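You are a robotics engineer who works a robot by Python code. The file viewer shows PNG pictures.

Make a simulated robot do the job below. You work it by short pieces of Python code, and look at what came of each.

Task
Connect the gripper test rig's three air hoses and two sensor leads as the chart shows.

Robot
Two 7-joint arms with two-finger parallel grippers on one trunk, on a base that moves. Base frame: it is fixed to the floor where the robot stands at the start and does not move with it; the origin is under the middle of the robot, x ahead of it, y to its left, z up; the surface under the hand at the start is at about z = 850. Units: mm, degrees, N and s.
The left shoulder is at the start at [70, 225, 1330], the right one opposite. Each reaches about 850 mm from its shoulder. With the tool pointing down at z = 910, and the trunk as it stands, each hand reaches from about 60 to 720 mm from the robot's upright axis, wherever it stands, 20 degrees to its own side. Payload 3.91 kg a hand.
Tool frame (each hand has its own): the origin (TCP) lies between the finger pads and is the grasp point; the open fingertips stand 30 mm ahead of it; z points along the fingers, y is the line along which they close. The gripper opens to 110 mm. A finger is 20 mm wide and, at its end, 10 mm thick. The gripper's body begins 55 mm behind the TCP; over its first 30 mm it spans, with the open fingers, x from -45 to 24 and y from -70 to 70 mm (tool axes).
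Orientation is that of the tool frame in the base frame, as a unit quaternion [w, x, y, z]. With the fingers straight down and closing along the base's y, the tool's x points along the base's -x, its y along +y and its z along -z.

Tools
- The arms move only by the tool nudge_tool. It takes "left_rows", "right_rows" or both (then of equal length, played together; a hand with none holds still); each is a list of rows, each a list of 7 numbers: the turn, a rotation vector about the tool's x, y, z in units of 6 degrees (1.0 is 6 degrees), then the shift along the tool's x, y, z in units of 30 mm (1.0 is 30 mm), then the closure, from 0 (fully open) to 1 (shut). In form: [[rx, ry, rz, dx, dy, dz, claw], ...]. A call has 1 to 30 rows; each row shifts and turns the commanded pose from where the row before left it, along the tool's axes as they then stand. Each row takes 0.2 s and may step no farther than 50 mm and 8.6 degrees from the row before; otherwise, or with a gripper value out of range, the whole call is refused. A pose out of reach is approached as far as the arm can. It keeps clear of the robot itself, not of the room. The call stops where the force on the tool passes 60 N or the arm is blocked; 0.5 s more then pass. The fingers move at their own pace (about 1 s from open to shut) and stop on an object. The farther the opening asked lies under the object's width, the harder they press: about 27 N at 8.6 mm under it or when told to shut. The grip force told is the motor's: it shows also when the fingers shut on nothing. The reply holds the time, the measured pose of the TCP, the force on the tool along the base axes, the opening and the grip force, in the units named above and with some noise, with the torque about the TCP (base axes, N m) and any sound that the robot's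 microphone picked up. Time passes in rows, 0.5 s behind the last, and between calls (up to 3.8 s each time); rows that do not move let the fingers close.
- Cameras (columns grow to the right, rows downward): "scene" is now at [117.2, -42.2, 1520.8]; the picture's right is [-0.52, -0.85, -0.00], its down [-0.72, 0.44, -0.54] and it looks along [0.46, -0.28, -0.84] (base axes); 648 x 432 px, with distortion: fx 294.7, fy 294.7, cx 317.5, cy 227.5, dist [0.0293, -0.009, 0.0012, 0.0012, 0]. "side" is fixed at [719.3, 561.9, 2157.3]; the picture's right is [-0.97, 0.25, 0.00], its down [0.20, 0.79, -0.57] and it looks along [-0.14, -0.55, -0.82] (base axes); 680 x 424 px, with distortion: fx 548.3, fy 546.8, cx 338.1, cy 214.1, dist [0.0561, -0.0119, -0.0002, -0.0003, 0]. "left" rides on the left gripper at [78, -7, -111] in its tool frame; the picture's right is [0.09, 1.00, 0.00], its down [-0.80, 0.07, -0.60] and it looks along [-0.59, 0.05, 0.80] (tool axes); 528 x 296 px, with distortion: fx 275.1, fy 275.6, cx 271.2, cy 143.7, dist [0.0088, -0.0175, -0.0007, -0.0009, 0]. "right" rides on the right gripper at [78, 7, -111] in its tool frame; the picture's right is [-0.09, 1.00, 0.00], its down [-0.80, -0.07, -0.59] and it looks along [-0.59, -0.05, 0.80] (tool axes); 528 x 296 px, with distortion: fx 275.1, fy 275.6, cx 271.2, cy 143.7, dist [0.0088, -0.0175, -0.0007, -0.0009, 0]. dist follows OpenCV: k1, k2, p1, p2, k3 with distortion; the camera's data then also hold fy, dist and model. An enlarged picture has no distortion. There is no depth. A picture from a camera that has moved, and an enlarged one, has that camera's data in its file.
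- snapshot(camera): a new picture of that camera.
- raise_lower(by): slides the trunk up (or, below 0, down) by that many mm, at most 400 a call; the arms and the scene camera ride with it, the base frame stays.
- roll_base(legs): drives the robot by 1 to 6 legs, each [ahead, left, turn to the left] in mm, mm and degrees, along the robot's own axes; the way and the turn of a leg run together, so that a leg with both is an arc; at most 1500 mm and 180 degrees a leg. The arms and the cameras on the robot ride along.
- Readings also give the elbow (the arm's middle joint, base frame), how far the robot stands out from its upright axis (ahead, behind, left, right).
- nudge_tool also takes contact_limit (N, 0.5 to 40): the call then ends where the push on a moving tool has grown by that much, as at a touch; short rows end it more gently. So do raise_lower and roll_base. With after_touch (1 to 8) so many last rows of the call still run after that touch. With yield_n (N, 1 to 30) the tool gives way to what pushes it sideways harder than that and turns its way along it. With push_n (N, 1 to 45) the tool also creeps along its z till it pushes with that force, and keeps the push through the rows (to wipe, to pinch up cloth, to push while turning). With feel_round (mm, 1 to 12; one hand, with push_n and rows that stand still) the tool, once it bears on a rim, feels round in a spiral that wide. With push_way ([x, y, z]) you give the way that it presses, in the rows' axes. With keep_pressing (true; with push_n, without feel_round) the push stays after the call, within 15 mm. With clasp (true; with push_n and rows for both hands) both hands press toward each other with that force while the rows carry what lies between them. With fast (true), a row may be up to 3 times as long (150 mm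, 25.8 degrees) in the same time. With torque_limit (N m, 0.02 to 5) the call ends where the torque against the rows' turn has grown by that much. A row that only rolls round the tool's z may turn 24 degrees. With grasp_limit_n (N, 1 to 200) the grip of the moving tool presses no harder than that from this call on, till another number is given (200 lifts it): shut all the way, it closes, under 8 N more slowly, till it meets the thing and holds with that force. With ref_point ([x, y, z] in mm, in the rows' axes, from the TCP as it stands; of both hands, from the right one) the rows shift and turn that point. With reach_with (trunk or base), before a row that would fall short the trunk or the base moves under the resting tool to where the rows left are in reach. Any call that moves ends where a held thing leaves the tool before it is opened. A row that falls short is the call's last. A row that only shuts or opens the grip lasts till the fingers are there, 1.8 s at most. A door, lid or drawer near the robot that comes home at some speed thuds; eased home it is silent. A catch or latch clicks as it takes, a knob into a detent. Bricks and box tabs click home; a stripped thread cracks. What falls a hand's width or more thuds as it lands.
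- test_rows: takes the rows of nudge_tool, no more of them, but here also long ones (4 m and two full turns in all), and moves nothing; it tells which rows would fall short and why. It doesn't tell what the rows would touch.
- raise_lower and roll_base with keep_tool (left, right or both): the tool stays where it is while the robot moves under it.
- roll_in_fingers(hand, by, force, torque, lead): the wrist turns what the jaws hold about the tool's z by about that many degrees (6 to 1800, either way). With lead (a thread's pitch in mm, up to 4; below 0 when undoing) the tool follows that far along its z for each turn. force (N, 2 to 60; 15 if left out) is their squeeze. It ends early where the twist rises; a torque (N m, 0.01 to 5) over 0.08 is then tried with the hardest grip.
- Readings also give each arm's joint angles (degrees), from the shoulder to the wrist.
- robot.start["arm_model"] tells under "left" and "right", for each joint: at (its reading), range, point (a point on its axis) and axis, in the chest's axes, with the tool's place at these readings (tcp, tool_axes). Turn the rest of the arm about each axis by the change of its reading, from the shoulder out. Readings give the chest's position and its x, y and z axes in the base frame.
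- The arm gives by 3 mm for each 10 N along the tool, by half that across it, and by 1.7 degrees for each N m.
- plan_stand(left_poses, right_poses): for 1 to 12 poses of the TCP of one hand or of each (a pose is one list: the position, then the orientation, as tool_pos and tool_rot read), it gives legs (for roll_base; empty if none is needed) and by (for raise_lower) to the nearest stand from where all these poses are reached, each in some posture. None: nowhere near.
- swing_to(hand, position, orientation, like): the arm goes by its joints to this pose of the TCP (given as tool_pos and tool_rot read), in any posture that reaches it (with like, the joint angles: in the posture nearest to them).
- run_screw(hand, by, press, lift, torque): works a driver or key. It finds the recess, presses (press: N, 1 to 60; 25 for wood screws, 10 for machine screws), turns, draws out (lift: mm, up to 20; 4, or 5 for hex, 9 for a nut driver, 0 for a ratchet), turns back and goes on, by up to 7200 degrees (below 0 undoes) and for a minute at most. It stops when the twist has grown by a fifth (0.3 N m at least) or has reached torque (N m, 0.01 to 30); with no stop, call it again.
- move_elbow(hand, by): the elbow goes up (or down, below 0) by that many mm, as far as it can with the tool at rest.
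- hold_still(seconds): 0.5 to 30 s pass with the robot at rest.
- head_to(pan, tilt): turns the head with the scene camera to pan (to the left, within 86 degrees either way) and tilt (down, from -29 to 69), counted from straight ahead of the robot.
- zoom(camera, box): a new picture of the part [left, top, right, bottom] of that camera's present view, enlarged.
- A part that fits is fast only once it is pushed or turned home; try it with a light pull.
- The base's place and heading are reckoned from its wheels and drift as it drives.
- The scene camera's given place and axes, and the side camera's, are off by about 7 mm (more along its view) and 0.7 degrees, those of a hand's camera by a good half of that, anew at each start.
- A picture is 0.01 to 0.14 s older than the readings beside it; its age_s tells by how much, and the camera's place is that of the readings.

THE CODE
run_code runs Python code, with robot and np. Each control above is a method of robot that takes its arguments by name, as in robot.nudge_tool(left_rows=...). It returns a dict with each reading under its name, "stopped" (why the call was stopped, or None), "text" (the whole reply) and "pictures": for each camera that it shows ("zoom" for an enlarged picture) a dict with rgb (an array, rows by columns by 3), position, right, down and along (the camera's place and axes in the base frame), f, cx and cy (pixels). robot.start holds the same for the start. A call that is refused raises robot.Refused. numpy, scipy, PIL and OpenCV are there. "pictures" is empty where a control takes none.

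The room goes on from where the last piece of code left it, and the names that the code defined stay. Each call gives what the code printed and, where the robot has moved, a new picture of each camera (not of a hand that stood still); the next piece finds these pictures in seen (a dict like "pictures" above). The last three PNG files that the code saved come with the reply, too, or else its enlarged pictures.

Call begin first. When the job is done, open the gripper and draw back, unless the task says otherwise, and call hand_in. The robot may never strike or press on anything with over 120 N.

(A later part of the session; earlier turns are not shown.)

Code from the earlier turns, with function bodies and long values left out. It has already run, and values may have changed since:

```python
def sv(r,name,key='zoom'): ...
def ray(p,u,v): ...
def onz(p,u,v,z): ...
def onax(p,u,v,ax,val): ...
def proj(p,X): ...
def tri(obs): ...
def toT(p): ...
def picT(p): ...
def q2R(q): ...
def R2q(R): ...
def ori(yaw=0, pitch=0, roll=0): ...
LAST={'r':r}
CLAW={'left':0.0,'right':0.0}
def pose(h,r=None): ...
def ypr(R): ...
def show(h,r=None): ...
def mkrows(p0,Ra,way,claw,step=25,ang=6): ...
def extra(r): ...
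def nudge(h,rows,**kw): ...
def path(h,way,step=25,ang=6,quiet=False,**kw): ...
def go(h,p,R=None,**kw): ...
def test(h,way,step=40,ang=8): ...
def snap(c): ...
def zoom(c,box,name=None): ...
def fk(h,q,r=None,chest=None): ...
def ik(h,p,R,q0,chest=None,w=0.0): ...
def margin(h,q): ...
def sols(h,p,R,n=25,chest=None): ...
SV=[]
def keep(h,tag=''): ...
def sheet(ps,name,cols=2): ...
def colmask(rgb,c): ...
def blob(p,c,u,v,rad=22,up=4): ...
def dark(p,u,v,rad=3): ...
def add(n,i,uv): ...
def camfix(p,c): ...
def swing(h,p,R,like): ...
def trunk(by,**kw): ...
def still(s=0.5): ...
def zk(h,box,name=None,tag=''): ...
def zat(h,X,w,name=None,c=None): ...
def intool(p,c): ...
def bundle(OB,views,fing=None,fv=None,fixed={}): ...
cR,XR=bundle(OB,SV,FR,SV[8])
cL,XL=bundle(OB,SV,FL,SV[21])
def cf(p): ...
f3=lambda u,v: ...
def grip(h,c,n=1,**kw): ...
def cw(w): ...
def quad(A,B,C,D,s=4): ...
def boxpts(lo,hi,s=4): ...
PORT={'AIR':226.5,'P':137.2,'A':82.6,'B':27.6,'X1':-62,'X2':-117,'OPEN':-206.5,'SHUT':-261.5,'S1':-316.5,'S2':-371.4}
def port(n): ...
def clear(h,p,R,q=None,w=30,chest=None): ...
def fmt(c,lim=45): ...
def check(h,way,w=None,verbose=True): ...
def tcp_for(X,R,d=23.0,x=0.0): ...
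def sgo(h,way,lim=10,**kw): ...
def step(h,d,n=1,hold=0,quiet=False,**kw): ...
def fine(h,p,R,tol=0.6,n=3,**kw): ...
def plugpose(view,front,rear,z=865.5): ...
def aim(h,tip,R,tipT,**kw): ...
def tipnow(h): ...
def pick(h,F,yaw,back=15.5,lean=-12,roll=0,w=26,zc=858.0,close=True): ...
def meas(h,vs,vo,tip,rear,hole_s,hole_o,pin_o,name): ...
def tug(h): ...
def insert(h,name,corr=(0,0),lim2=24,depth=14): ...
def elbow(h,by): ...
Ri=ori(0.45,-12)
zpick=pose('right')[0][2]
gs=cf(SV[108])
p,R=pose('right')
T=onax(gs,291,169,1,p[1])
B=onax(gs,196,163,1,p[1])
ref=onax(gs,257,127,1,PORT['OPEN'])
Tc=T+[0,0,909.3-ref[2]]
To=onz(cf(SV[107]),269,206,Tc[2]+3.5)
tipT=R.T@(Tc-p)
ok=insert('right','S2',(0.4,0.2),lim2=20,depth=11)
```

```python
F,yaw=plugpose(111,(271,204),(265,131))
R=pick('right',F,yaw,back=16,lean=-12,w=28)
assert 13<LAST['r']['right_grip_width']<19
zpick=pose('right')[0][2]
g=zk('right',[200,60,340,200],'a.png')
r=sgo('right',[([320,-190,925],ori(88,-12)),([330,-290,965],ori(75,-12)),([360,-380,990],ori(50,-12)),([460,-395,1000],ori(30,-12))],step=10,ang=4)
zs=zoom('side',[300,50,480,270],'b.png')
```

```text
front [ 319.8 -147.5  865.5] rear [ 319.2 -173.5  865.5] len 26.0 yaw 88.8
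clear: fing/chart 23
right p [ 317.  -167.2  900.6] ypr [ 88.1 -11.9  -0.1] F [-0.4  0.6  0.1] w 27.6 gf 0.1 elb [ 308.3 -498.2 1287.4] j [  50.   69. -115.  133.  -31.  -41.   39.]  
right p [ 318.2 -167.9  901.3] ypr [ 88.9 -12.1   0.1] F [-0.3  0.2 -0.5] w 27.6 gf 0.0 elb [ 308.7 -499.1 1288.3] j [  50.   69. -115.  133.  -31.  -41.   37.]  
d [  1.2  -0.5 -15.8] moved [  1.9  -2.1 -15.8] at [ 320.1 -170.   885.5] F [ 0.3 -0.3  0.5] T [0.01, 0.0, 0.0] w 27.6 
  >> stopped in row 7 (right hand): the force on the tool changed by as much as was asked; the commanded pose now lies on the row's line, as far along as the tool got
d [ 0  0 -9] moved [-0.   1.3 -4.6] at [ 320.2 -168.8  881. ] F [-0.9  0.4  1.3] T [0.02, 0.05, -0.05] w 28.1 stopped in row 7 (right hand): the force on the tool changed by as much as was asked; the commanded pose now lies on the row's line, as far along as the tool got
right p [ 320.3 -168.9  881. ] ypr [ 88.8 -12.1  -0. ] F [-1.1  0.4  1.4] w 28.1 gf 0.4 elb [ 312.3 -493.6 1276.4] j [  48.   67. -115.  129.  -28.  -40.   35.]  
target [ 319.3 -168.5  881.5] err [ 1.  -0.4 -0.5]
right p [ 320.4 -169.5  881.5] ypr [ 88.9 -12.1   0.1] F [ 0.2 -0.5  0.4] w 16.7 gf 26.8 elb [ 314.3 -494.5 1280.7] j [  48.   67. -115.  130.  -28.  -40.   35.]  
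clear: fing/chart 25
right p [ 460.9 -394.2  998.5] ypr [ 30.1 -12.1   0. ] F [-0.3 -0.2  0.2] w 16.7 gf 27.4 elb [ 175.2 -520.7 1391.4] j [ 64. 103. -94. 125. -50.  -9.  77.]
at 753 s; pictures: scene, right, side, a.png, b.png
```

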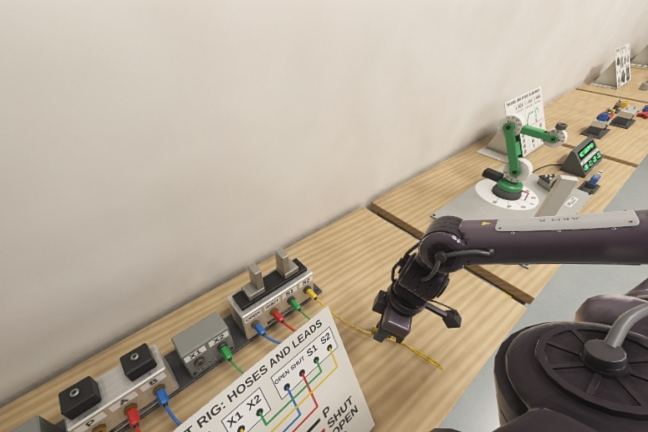

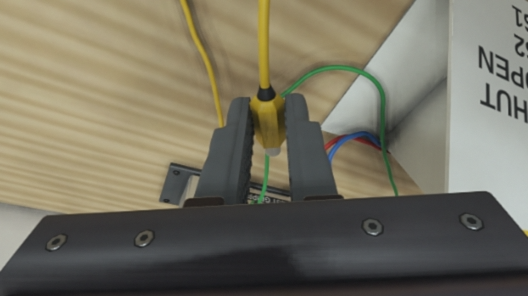

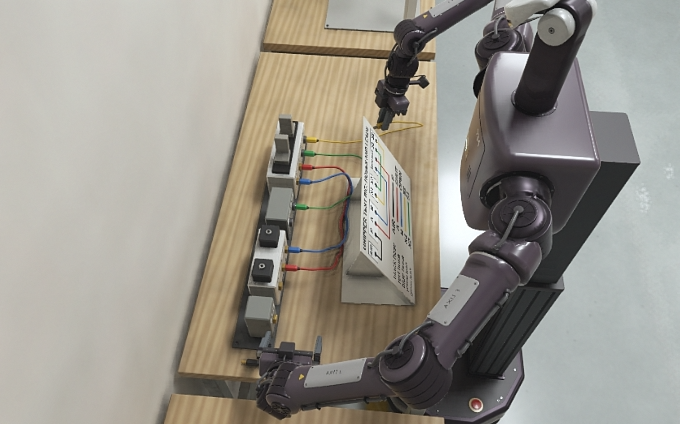

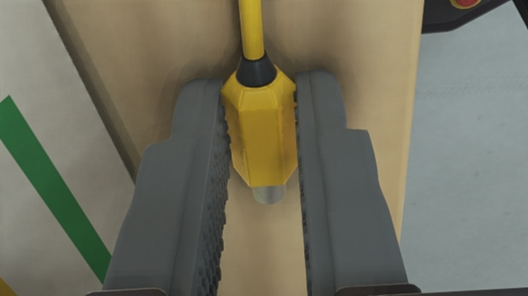

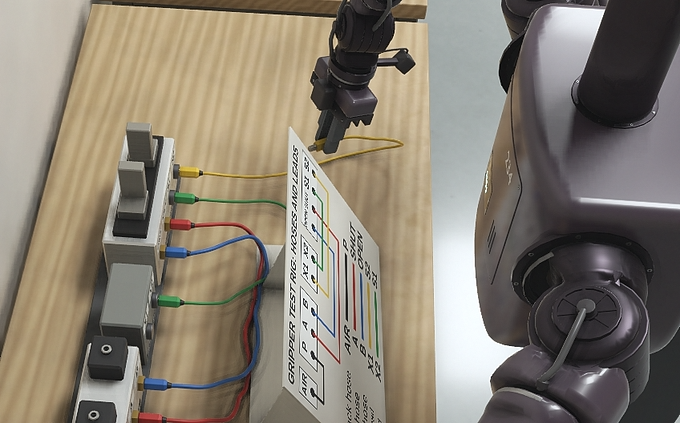

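```python
r=sgo('right',[([620,-380,985],ori(25,-12)),([638,-300,975],ori(30,-12)),([638,-200,972],ori(35,-12))],step=10,ang=4)
zs=zoom('side',[260,70,440,290],'a.png')
r=sgo('right',[([640,-75,965],ori(30,-12)),([646,-62,947],Ri)],step=8,ang=4)
still(2.5);show('right')
g=zk('right',[200,60,340,200],'b.png');print(len(SV)-1)
g2=zat('left',[670,-62,915],88,'c.png',cL)
```

```text
clear: cam/chart 1
Traceback (most recent call last):
  File "code78", line 2, in <module>
    r=sgo('right',[([620,-380,985],ori(25,-12)),([638,-300,975],ori(30,-12)),([638,-200,972],ori(35,-12))],step=10,ang=4)
  File "code25", line 9, in sgo
    if bad or not ok: raise Exception(f'not moved: {bad} {t["text"][:400]}')
                      ^^^^^^^^^^^^^^^^^^^^^^^^^^^^^^^^^^^^^^^^^^^^^^^^^^^^^^
Exception: not moved: {'cam/chart': np.float64(0.8756915944845781)} every row is in reach
at 753 s; pictures: scene, side
```

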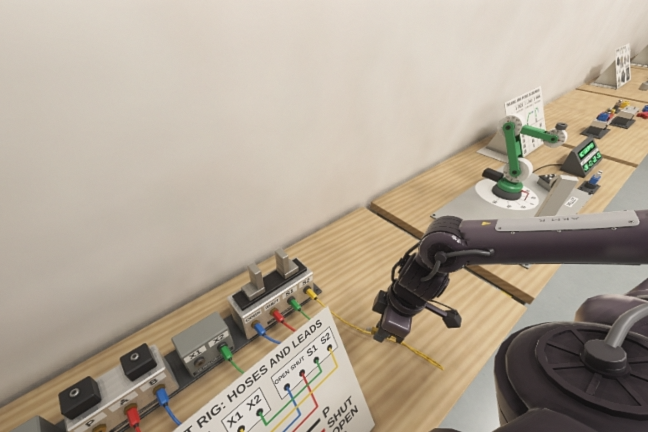

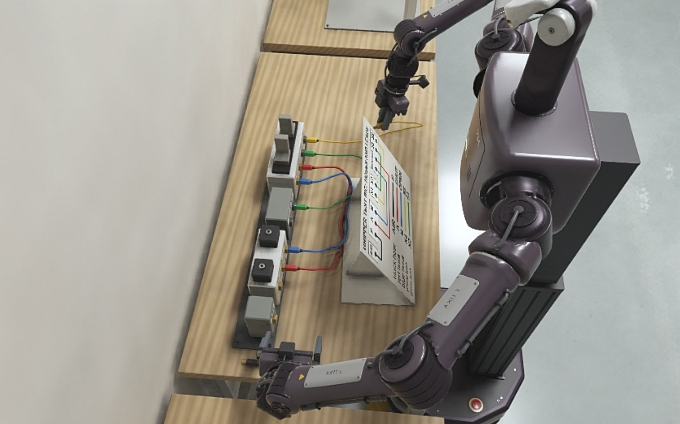

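```python
way=[([620,-385,975],ori(30,-12)),([638,-310,965],ori(55,-12)),([638,-200,963],ori(60,-12)),([640,-75,962],ori(55,-12)),([648,-64,950],ori(25,-12)),([648,-62,947],Ri)]
check('right',way);test('right',way)
```

```text
-> [ 620. -385.  975.] [ 30. -12.  -0.] e 0.0 [ 69.  74. -90.  95. -58.  -5.  79.] | body/chart 45
 -> [ 638. -310.  965.] [ 55. -12.  -0.] e 0.0 [ 71.  63. -93.  93. -60.  -4.  62.] | body/rig 26, fing/rig 33
 -> [ 638. -200.  963.] [ 60. -12.  -0.] e 0.0 [ 71.  51. -92.  95. -62. -10.  71.] | body/rig 25, fing/rig 32, cam/chart 35
 -> [640. -75. 962.] [ 55. -12.  -0.] e 0.0 [ 70.  32. -91.  91. -65. -17.  89.] | body/rig 26, fing/rig 28, cam/chart 34
 -> [648. -64. 950.] [ 25. -12.  -0.] e 0.0 [ 67.  27. -88.  88. -68. -26. 119.] | fing/rig 20, cam/chart 23
 -> [648. -62. 947.] [  0.5 -12.   -0. ] e 0.0 [ 64.  23. -86.  85. -74. -33. 145.] | fing/rig 21, cam/chart 22
every row is in reach
at 753 s; pictures: scene, side
```

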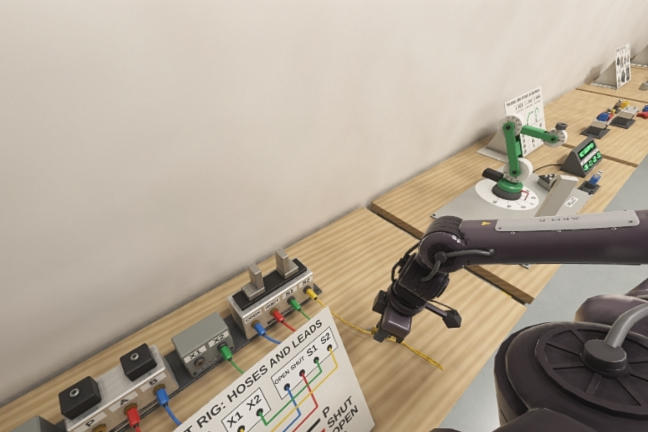

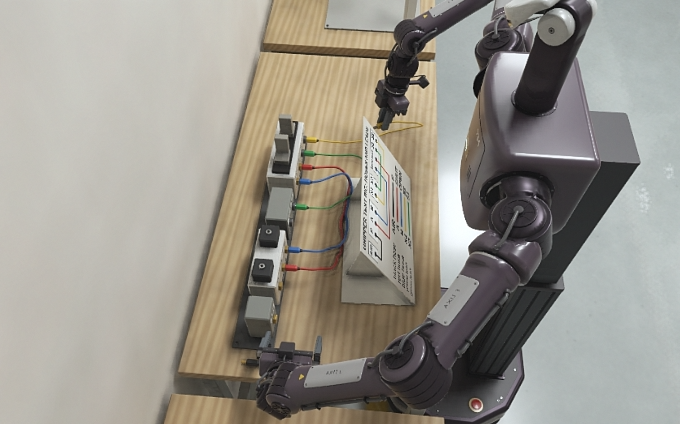

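```python
r=sgo('right',way[:3],step=10,ang=4)
zs=zoom('side',[260,70,440,290],'a.png')
assert np.linalg.norm(LAST['r']['right_force'])<3
r=sgo('right',way[3:],step=6,ang=3,contact_limit=6)
still(2.5);show('right')
g=zk('right',[200,60,340,200],'b.png');print(len(SV)-1)
g2=zat('left',[670,-62,915],88,'c.png',cL)
```

```text
clear: body/rig 25
right p [ 638.2 -200.7  963.6] ypr [ 59.7 -11.9  -0.5] F [ 0.2  0.2 -0.5] w 16.7 gf 27.1 elb [ 412.8 -445.3 1308.4] j [ 71.  51. -93.  95. -62.  -9.  71.]  
clear: fing/rig 20, cam/chart 22, body/rig 25
right p [647.5 -60.  949. ] ypr [  0.7 -12.   -0. ] F [-0.9 -0.5 -0.6] w 16.7 gf 26.4 elb [ 475.9 -325.2 1250.6] j [ 64.  24. -86.  85. -74. -33. 145.]  
right p [647.5 -60.  949. ] ypr [  0.7 -12.   -0.2] F [-0.4  0.2  0.5] w 16.7 gf 27.2 elb [ 475.9 -325.2 1250.6] j [ 64.  24. -86.  85. -74. -33. 145.]  
113
view 114
at 774 s; pictures: scene, right, side, a.png, b.png, c.png
```

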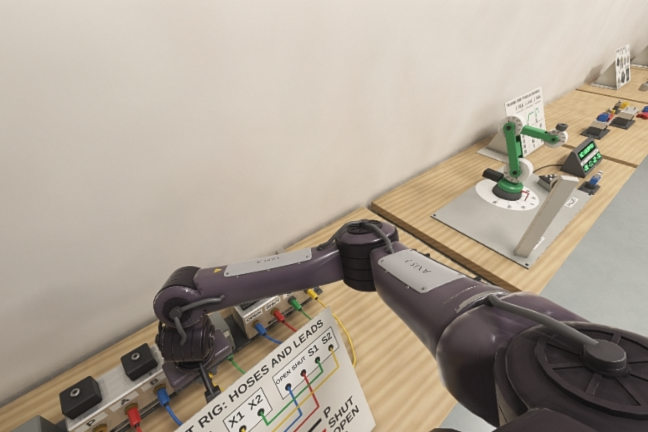

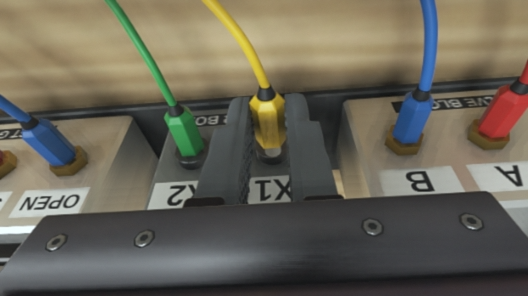

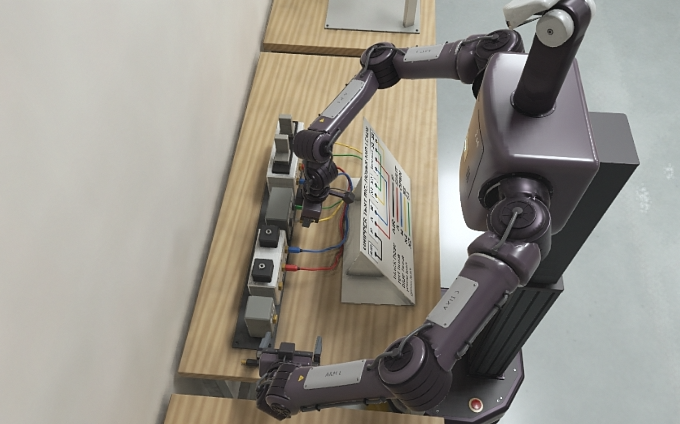

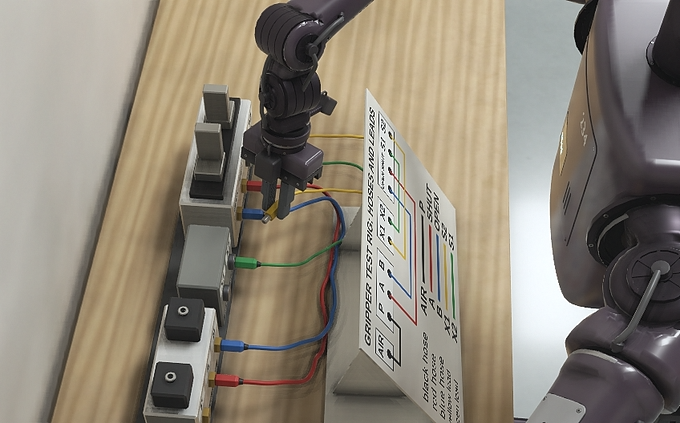

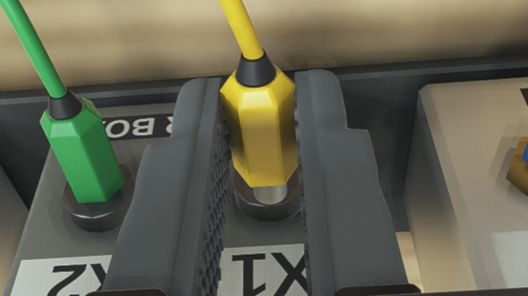

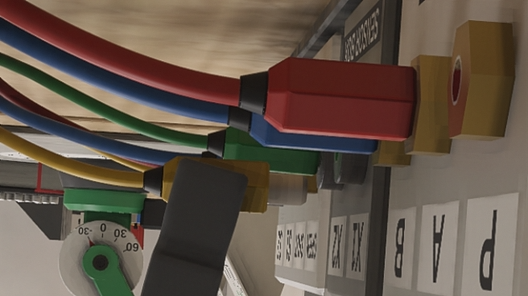

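```python
gs=cf(SV[114]);p,R=pose('right')
T=onax(gs,305,190,1,p[1]);B=onax(gs,153,181,1,p[1]);ref=onax(gs,216,143.5,1,PORT['X2']);print(T,B,ref,np.degrees(np.arctan2(T[2]-B[2],T[0]-B[0])))
Tc=T+[0,0,909.3-ref[2]];To=onz(cf(SV[113]),269,204,Tc[2]+3.5);print(To)
Tc[0]=(Tc[0]+To[0])/2
tipT=R.T@(Tc-p);tipT[1]=-0.8;print(tipT,'expected height below TCP',zpick-858,'measured',p[2]-Tc[2])
elbow('right',30)
aim('right',port('X1')-[5,0,-0.8],Ri,tipT);still(1);print(tipnow('right')-port('X1'))
g=zk('right',[225,100,325,200],'a.png');print(len(SV)-1)
```

```text
[682.4 -60.  926.1] [636.2 -60.  926.7] [ 657.  -117.   910.6] -0.699046761812236
[679.5 -61.5 928.3]
[-27.7  -0.8  30.6] expected height below TCP 23.499999999999886 measured 24.15250457360287
right p [647.5 -59.7 949. ] ypr [  0.7 -12.   -0.2] F [ 0.  -0.1  0.2] w 16.7 gf 26.7 elb [ 487.6 -323.3 1280.9] j [ 71.  23. -96.  86. -69. -27. 149.]  
right p [654.  -62.3 934.1] ypr [  0.1 -12.    0. ] F [-0.4  0.1  0.3] w 16.7 gf 26.6 elb [ 488.5 -319.4 1277.5] j [ 71.  22. -98.  84. -66. -26. 148.]  
tip at [687.4 -63.1 910. ]
[-3.4 -1.   0.7]
115
at 786 s; pictures: scene, right, side, a.png
```

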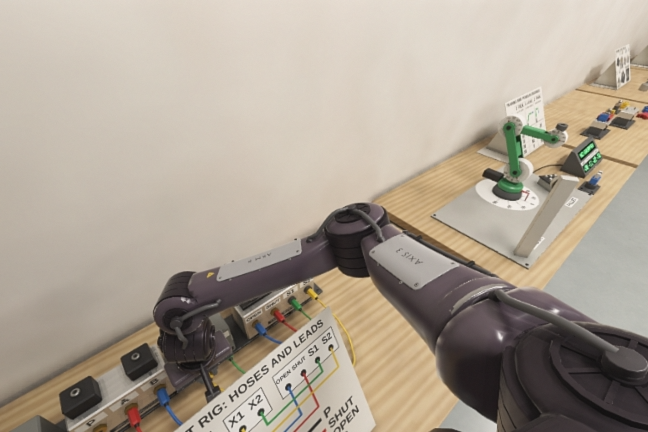

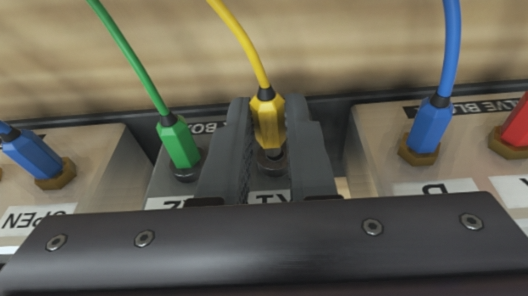

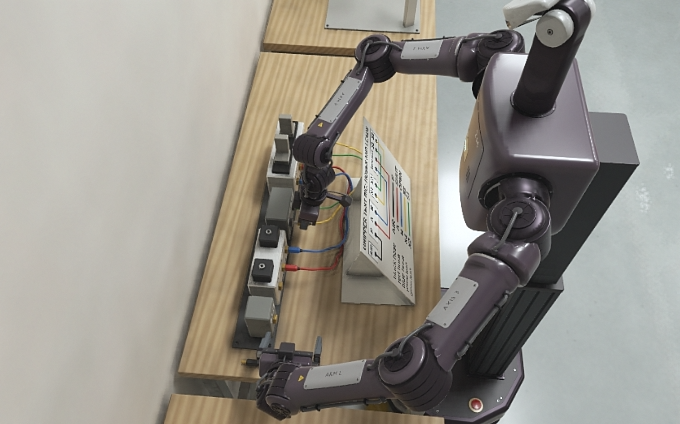

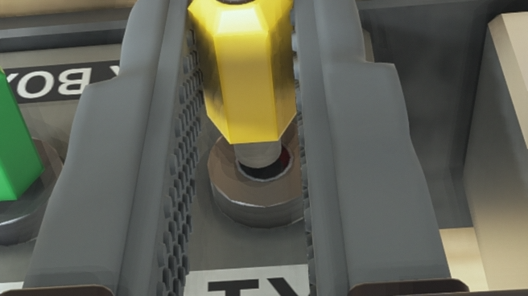

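```python
step('right',(-3,1.3,0),3,2);still(2);print(tipnow('right')-port('X1'))
g=zk('right',[225,100,325,200],'a.png')
e=tipnow('right')-port('X1')
ok=insert('right','X1',(float(np.clip(0.2-e[1],-1.2,1.2)),float(np.clip(0.6-e[2],-1.2,1.2))),lim2=20,depth=10.5)
g=zk('right',[225,100,325,200],'b.png')
if ok: print(tug('right'))
```

```text
d [-3.   1.3  0. ] moved [-3.5  1.2  0.6] at [650.5 -61.2 934.7] F [ 0.9 -0.3 -0.2] T [-0.02, -0.01, 0.01] w 16.7 
[-6.7  0.1  1.3]
  >> stopped in row 22 (right hand): the force on the tool changed by as much as was asked; the commanded pose now lies on the row's line, as far along as the tool got
right p [661.7 -61.1 934.4] ypr [  0.1 -11.8  -0.1] F [-2.8 -1.6  1.5] w 16.7 gf 26.6 elb [ 487.  -313.1 1277.3] j [ 71.  21. -97.  81. -66. -25. 146.]  
tip-port [4.3 0.2 0.8]
  >> heard: snap
d [12.7  0.1  0.3] moved [6.4 1.5 0.7] at [668.1 -59.7 935.1] F [-11.   -2.1   3. ] T [-0.03, 0.16, 0.0] w 16.7 
right p [668.2 -59.6 935.1] ypr [  0.2 -11.2   0. ] F [-10.7  -1.2   3.3] w 16.7 gf 26.9 elb [ 493.4 -310.1 1277.1] j [ 72.  20. -97.  78. -67. -24. 145.]  
tip-port [10.5  1.7  1.2] snap True
pull 6.4 N, moved -0.4
True
at 807 s; pictures: scene, right, side, a.png, b.png
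```

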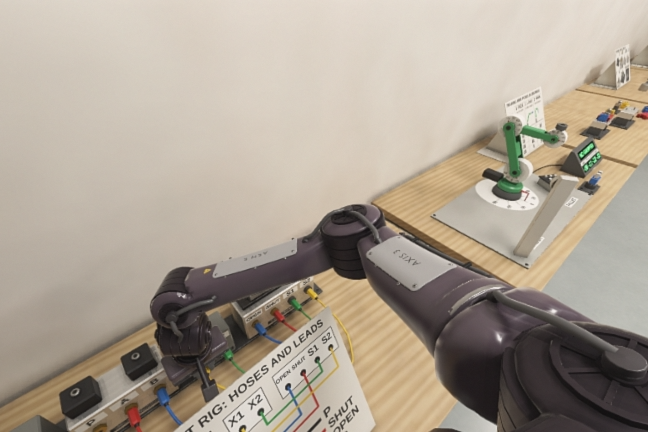

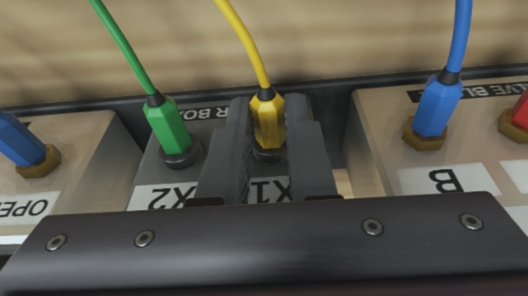

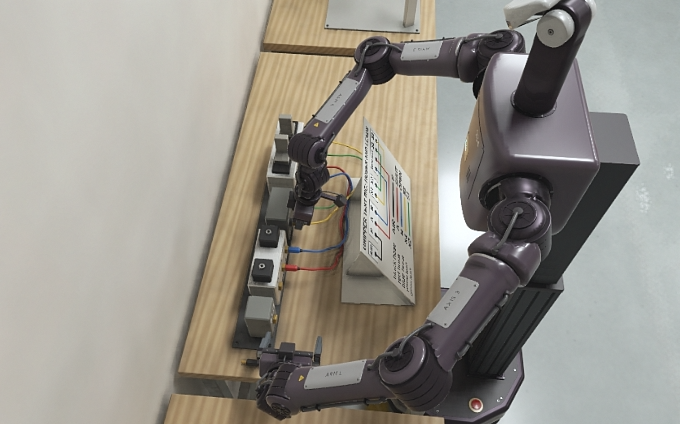

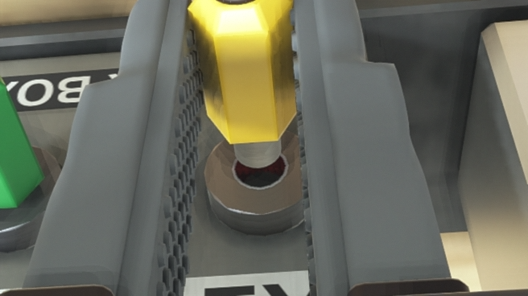

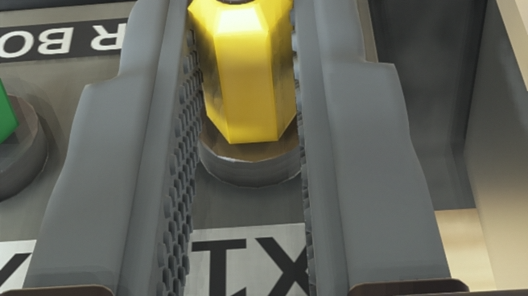

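```python
grip('right',cw(30),5)
r=sgo('right',[([666,-60,963],Ri),([655,-65,964],ori(25,-10)),([635,-90,970],ori(65,-10)),([625,-330,985],ori(75,-10)),([630,-460,1000],ori(90,-30)),([640,-470,975],ori(90,-58))],step=14,ang=5)
r=sgo('left',[([600,330,1030],ori(-90,-25))],step=15,ang=5)
still(1.5)
test('left',[([400,335,980],ori(-150,-12)),([340,330,925],ori(-180,-12)),([340,330,882],ori(-180,-12))])
zs=zoom('side',[230,290,440,410],'a.png')
```

```text
right p [668.5 -59.4 935. ] ypr [  0.1 -12.   -0.1] F [-0.  -0.2  0.7] w 29.5 gf 0.0 elb [ 491.4 -312.9 1277. ] j [ 71.  21. -97.  80. -66. -25. 145.]  
clear: fing/rig 7, cam/chart 22, body/rig 29
right p [ 641.  -474.3  971.4] ypr [ 89.6 -58.   -1. ] F [ 0.4 -0.3 -0.8] w 29.5 gf 0.1 elb [ 420.2 -410.3 1244.1] j [  60.   41. -125.    8.  -19.  104.   24.]  
clear: fing/rig 21
left p [ 600.7  331.1 1030.5] ypr [-90.2 -25.2   0. ] F [0.  1.1 0.2] w 110.1 gf 0.1 elb [ 329.6  504.8 1381.5] j [ 102.   71. -123.   96.  -57.   24.   27.]  
every row is in reach
at 824 s; pictures: scene, right, left, side, a.png
```

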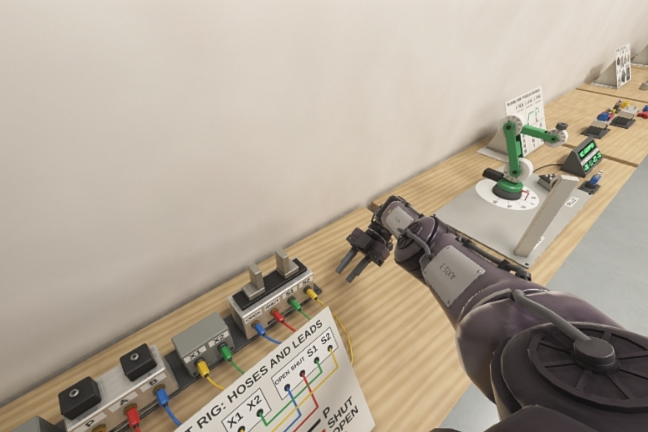

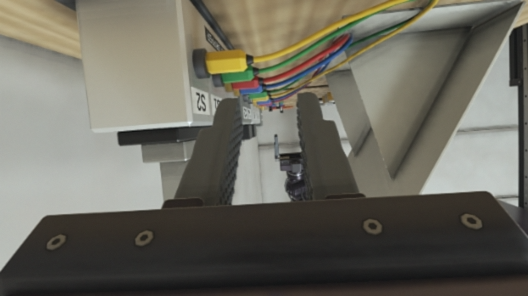

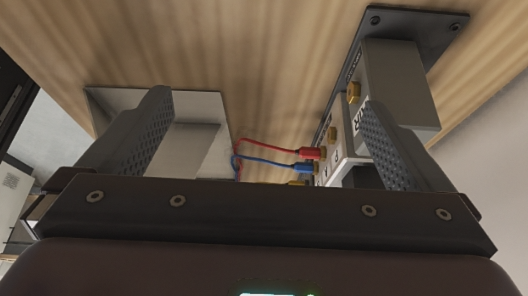

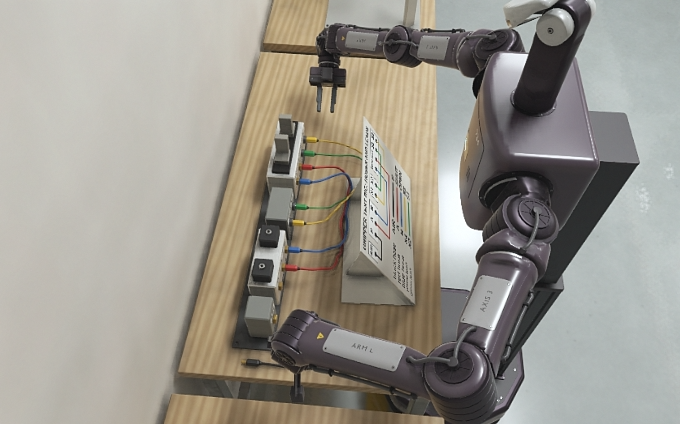

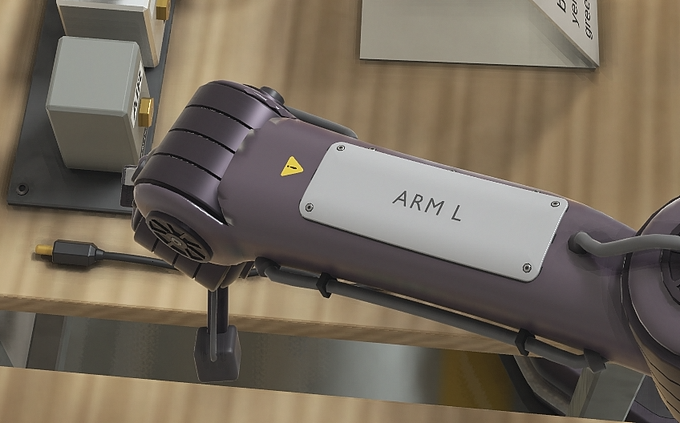

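```python
grip('right',0.0,5)
CLAW['left']=cw(36)
r=sgo('left',[([640,335,1010],ori(-40,-15)),([725,335,965],ori(0,-12))],step=15,ang=5)
still(2);show('left')
g=zat('left',[736,320,862],200,'a.png',cL)
r=robot.head_to(pan=35,tilt=55);LAST['r']=r
```

```text
right p [ 645.1 -473.5  972.7] ypr [ 89.4 -58.   -1. ] F [ 0.4  0.6 -0.2] w 109.9 gf 0.1 elb [ 421.6 -409.9 1245. ] j [  60.   41. -124.    8.  -18.  104.   25.]  
clear: fing/rig 10
left p [724.  333.1 964.2] ypr [  0.2 -11.9  -0.3] F [ 0.8 -0.4 -0.8] w 35.9 gf 0.1 elb [ 426.6  442.1 1348.2] j [  85.   50. -111.   77.  -54.   -4.  119.]  
left p [724.  332.6 964.6] ypr [  0.2 -12.1  -0.3] F [-0.2  0.2  0.7] w 35.9 gf 0.0 elb [ 426.1  438.2 1345.9] j [  85.   49. -111.   77.  -54.   -4.  119.]  
view 118
at 834 s; pictures: scene, right, left, side, a.png
```

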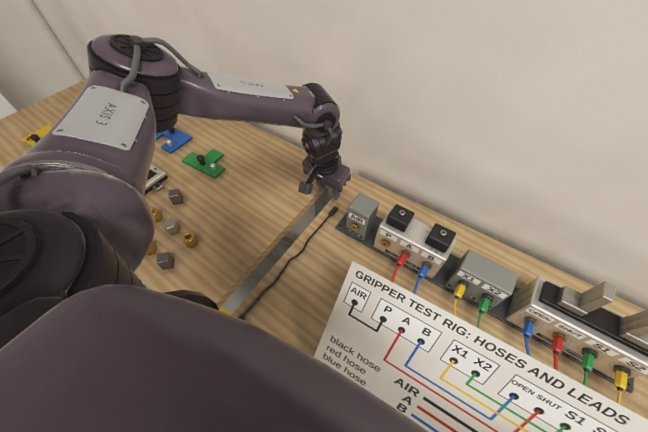

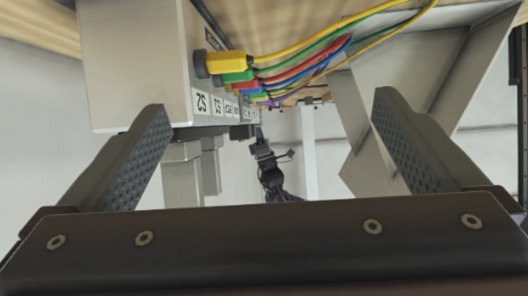

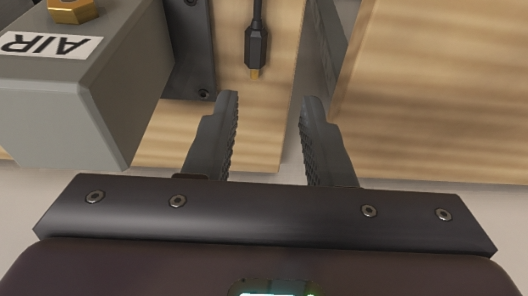

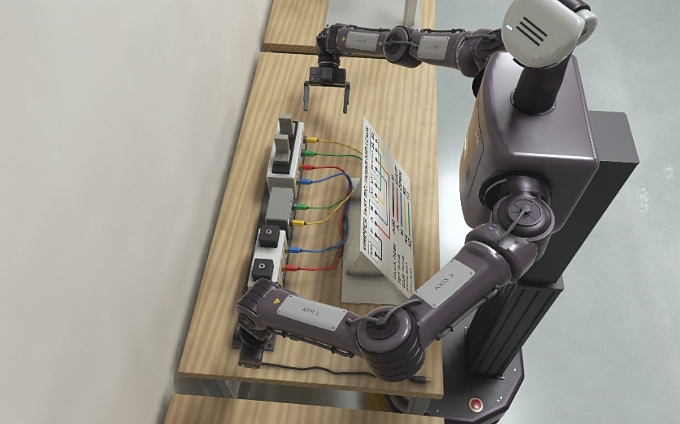

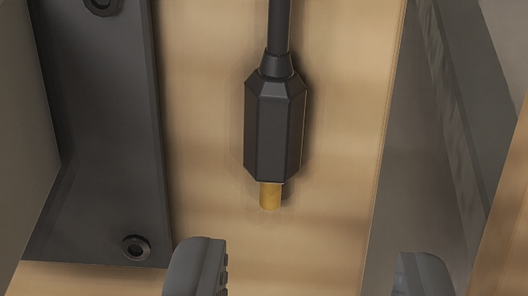

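```python
F,yaw=plugpose(118,(270,182),(274,98))
R=pick('left',F+[0,2,0],yaw,back=16,lean=-12,w=32)
assert 13<LAST['r']['left_grip_width']<19
zpick=pose('left')[0][2]
g=zk('left',[200,60,340,200],'a.png')
r=sgo('left',[([715,322,925],ori(0,-12)),([665,312,945],ori(0,-12)),([645,280,945],ori(-3,-12)),([645,226.5,945],Ri)],step=8,ang=4,lim=4)
still(2.5);show('left')
g=zk('left',[200,60,340,200],'b.png');print(len(SV)-1)
g2=zat('right',[670,226,915],88,'c.png',cR)
```

```text
front [750.2 322.5 865.5] rear [723.2 322.5 865.5] len 26.9 yaw -0.0
clear: body/rig 12, fing/rig 15
left p [730.3 324.6 899.7] ypr [ -0.3 -12.1  -0.1] F [-0.3  0.5 -0.4] w 31.4 gf 0.0 elb [ 444.9  418.8 1315.2] j [  78.   43. -113.   68.  -46.   -3.  118.]  
left p [727.8 322.5 900.6] ypr [ -0.  -12.1  -0.1] F [-0.7 -0.2 -1.1] w 31.4 gf 0.1 elb [ 446.1  414.7 1315.9] j [  78.   43. -113.   68.  -46.   -3.  118.]  
d [  1.4   2.  -15.1] moved [  3.1   6.2 -14.8] at [730.9 328.7 885.8] F [-0.5  0.7 -0.6] T [0.01, -0.01, 0.02] w 31.4 
  >> stopped in row 11 (left hand): the force on the tool changed by as much as was asked; the commanded pose now lies on the row's line, as far along as the tool got
d [ 0  0 -9] moved [-2.1 -1.3 -4.2] at [728.9 327.3 881.7] F [-0.1 -0.5 -0.4] T [-0.01, 0.01, 0.02] w 31.4 stopped in row 11 (left hand): the force on the tool changed by as much as was asked; the commanded pose now lies on the row's line, as far along as the tool got
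left p [728.9 327.6 881.8] ypr [ -0.  -12.2  -0.2] F [ 0.1 -0.1  0.2] w 31.4 gf 0.1 elb [ 447.3  407.7 1303.3] j [  75.   41. -113.   64.  -44.   -2.  116.]  
target [729.2 324.5 881.5] err [-0.2  3.1  0.3]
left p [729.9 325.4 882.5] ypr [ -0.  -12.1  -0.1] F [0.4 0.5 0.5] w 16.6 gf 27.0 elb [ 447.3  407.7 1303.3] j [  75.   41. -113.   64.  -45.   -2.  116.]  
clear: body/rig 10, fing/rig 21
left p [645.  228.5 945. ] ypr [  0.5 -12.1  -0.1] F [-0.2 -0.5  0.3] w 16.6 gf 27.3 elb [ 430.1  433.5 1328.8] j [  81.   48. -110.   97.  -56.  -18.  136.]  
left p [645.1 228.4 945.2] ypr [  0.5 -12.1  -0.1] F [-1.   0.1  0.5] w 16.6 gf 26.7 elb [ 430.1  433.5 1328.8] j [  81.   48. -110.   97.  -56.  -18.  136.]  
120
view 121
at 861 s; pictures: scene, left, side, a.png, b.png, c.png
```

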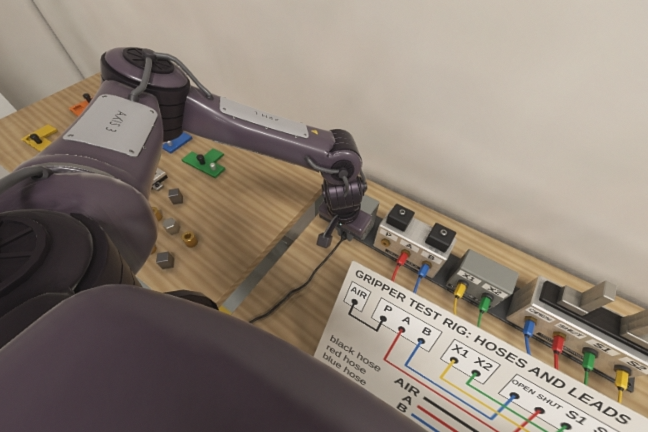

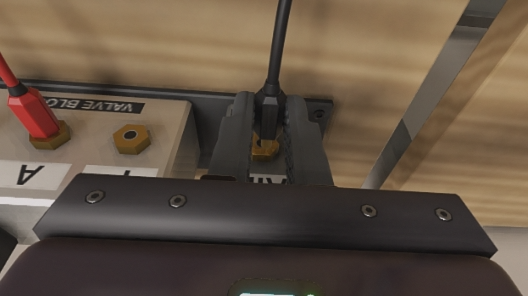

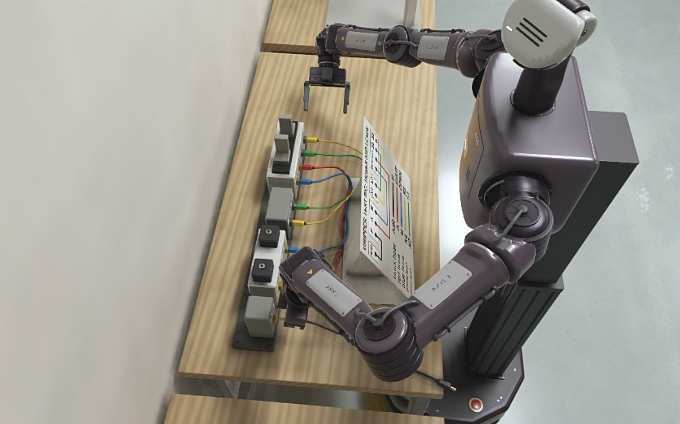

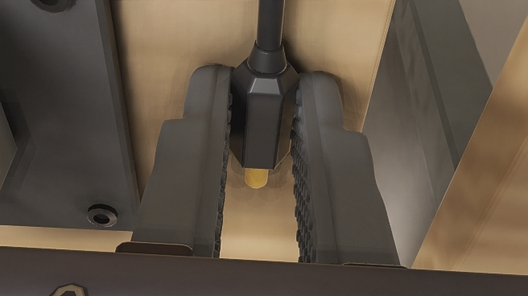

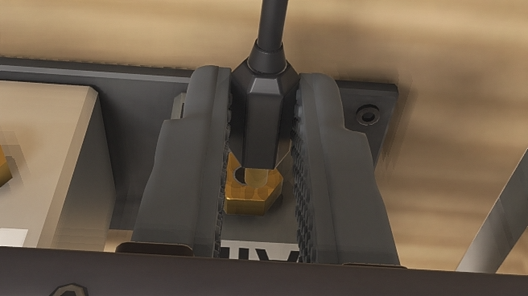

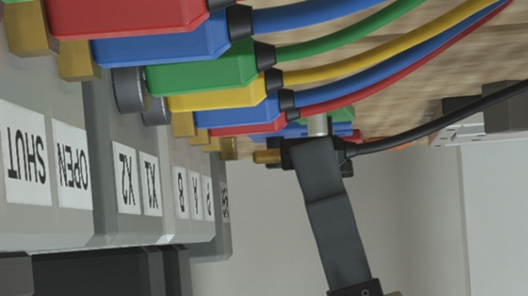

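```python
gs=cf(SV[121]);p,R=pose('left')
T=onax(gs,254,157,1,p[1]);B=onax(gs,345,149,1,p[1]);ref=onax(gs,236,148,1,PORT['AIR']);print(T,B,ref,port('AIR'),np.degrees(np.arctan2(T[2]-B[2],T[0]-B[0])))
Tc=T+port('AIR')-ref;Tc[2]=(Tc[2]+p[2]-(zpick-858+0.7))/2;To=onz(cf(SV[120]),256,187,Tc[2]+2);print(Tc,To)
Tc[0]=(Tc[0]+To[0])/2
tipT=R.T@(Tc-p);tipT[1]=R[:,1]@(To-p);print(tipT,'expected height below TCP',zpick-858,'measured',p[2]-Tc[2])
aim('left',port('AIR')-[5,0,-0.8],Ri,tipT);still(1);print(tipnow('left')-port('AIR'))
g=zk('left',[215,95,315,195],'a.png');print(len(SV)-1)
g2=zat('right',[670,226,915],88,'c.png',cR)
```

```text
[677.5 228.4 917.8] [632.  228.4 917.4] [686.  226.5 912.7] [688.5 226.5 909.3] 0.48204356993042896
[680.  228.4 917.2] [684.4 231.6 919.2]
[-30.4   2.8  35.2] expected height below TCP 24.499999999999886 measured 28.03376270475985
left p [646.5 222.9 938.3] ypr [  0.6 -12.2   0. ] F [ 0.1  0.4 -0.7] w 16.6 gf 27.2 elb [ 434.1  429.6 1322.6] j [  80.   47. -110.   96.  -55.  -19.  136.]  
tip at [683.7 226.  910.4]
[-4.8 -0.5  1.1]
122
view 123
at 868 s; pictures: scene, left, side, a.png, c.png
```

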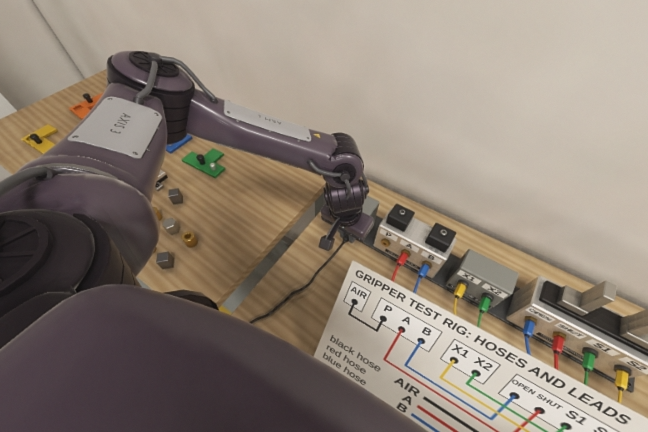

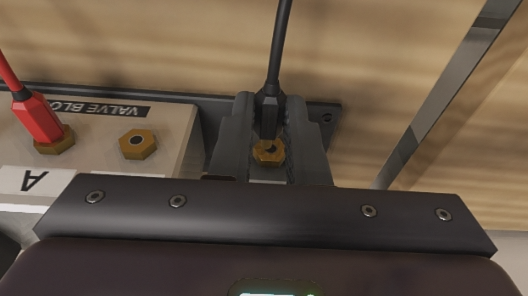

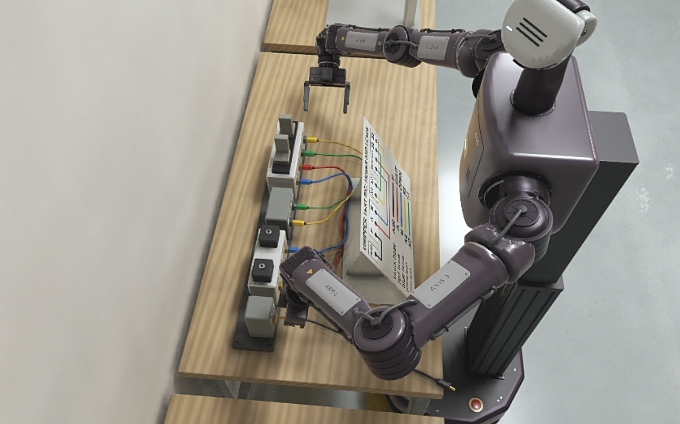

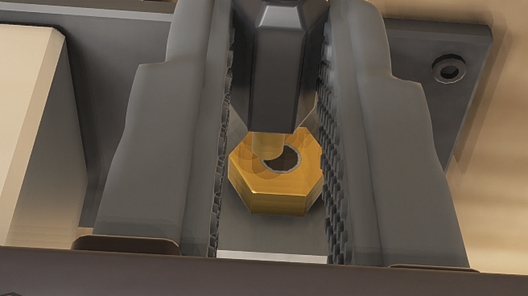

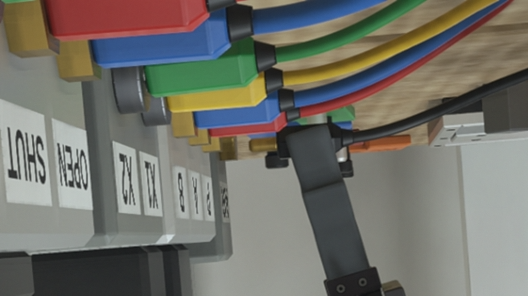

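```python
p,R=pose('left');tipT=R.T@(port('AIR')+[-6.0,-3.1,3.3]-p);print(tipT)
aim('left',port('AIR')-[5,0,0],Ri,tipT);still(1);print(tipnow('left')-port('AIR'))
g=zk('left',[215,95,315,195],'a.png');print(len(SV)-1)
```

```text
[-29.7   0.2  32.7]
left p [648.3 224.9 935.9] ypr [  0.4 -12.1  -0.2] F [ 0.1 -0.7  0.8] w 16.6 gf 26.6 elb [ 435.   431.2 1323.7] j [  80.   47. -110.   96.  -55.  -19.  136.]  
tip at [684.1 225.4 910.1]
[-4.3 -0.9  0.8]
124
at 878 s; pictures: scene, side, a.png
```

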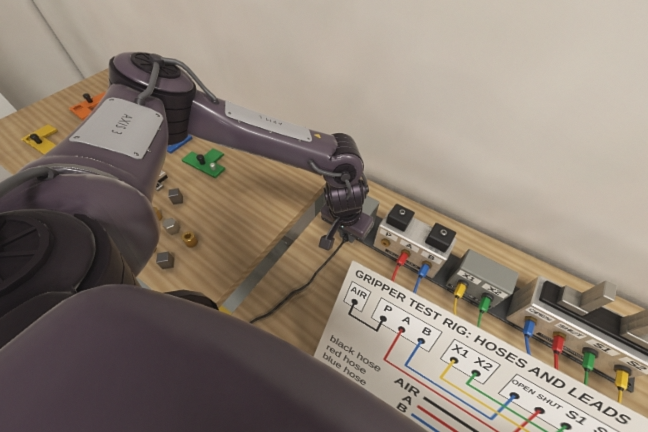

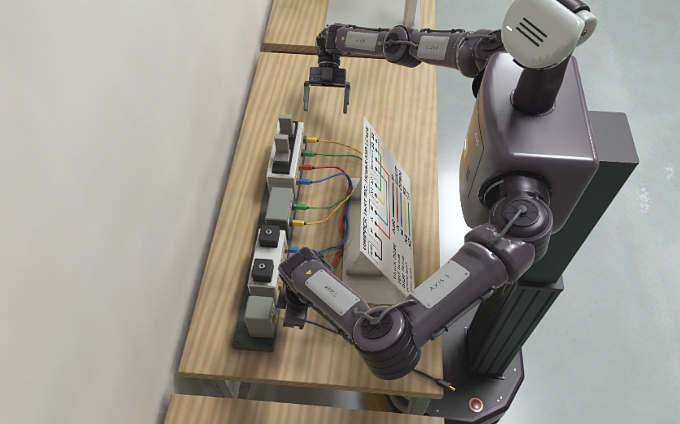

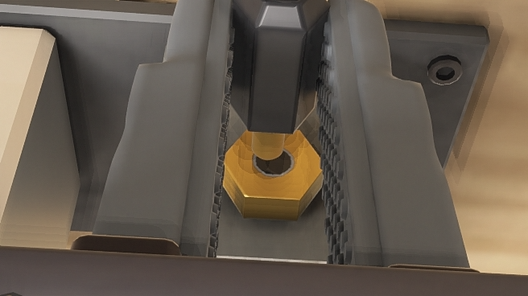

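```python
ok=insert('left','AIR',(1.1,-0.4))
g=zk('left',[215,95,315,195],'b.png')
if ok: print(tug('left'))
```

```text
>> stopped in row 22 (left hand): the force on the tool changed by as much as was asked; the commanded pose now lies on the row's line, as far along as the tool got
left p [657.  226.3 934.6] ypr [  0.5 -11.4  -0.1] F [-1.7 -0.8 -6.9] w 16.6 gf 26.9 elb [ 436.3  425.6 1324.8] j [  80.   46. -109.   93.  -56.  -17.  135.]  
tip-port [ 4.1  0.4 -0.9]
  >> heard: snap
d [16.4  0.1  0.3] moved [10.3  0.   0.5] at [667.3 226.4 935.1] F [-16.8   0.8  -4.2] T [-0.01, 0.4, -0.01] w 16.6 
left p [667.3 226.3 935.1] ypr [  0.3 -10.8  -0.2] F [-17.3   0.7  -2.1] w 16.6 gf 26.8 elb [ 443.2  416.7 1322.5] j [  79.   44. -108.   89.  -56.  -15.  134.]  
tip-port [14.1  0.3 -0.8] snap True
pull 7.3 N, moved 0.3
True
at 898 s; pictures: scene, left, side, b.png
```

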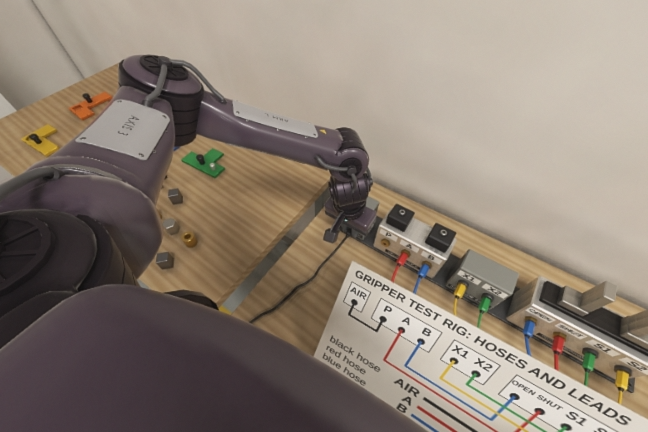

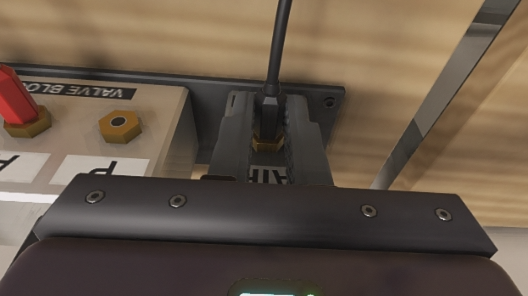

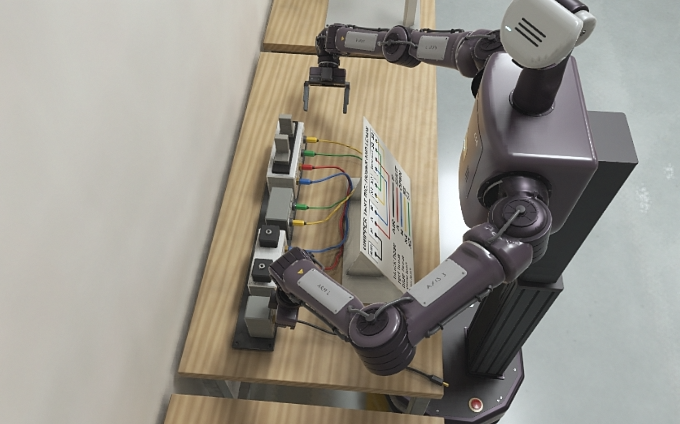

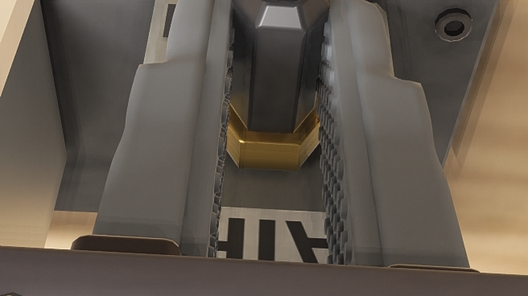

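```python
grip('left',cw(32),5)
Sd=picT(seen['side']);print(onz(Sd,437,380,858),onz(Sd,447,385,858),onz(Sd,420,372,856))
r=sgo('left',[([665,227,965],Ri),([630,260,985],ori(-20,-10)),([480,330,1000],ori(-110,-10)),([330,325,950],ori(-190,-12))],step=14,ang=6)
still(2);show('left')
g=zat('left',[297,325,862],240,'a.png',cL)
```

```text
left p [668.1 227.4 934.1] ypr [  0.3 -11.8  -0.3] F [0.1 0.4 0.1] w 31.4 gf 0.0 elb [ 443.9  420.2 1320.6] j [  79.   45. -108.   91.  -56.  -17.  134.]  
[291.7 328.7 858. ] [268.5 338.2 858. ] [331.6 312.8 856. ]
clear: fing/rig 7
left p [328.2 322.4 952.2] ypr [170.  -11.7  -0.4] F [-0.1 -0.4  0.4] w 31.4 gf 0.0 elb [ 240.5  523.7 1357.9] j [  75.   89. -119.  134.  -66.  -24.  -59.]  
left p [328.1 322.3 951.9] ypr [170.  -11.8  -0.3] F [ 0.3 -0.3  0.6] w 31.4 gf 0.2 elb [ 240.5  523.7 1357.9] j [  74.   89. -119.  133.  -66.  -23.  -59.]  
view 126
at 912 s; pictures: scene, left, side, a.png
```

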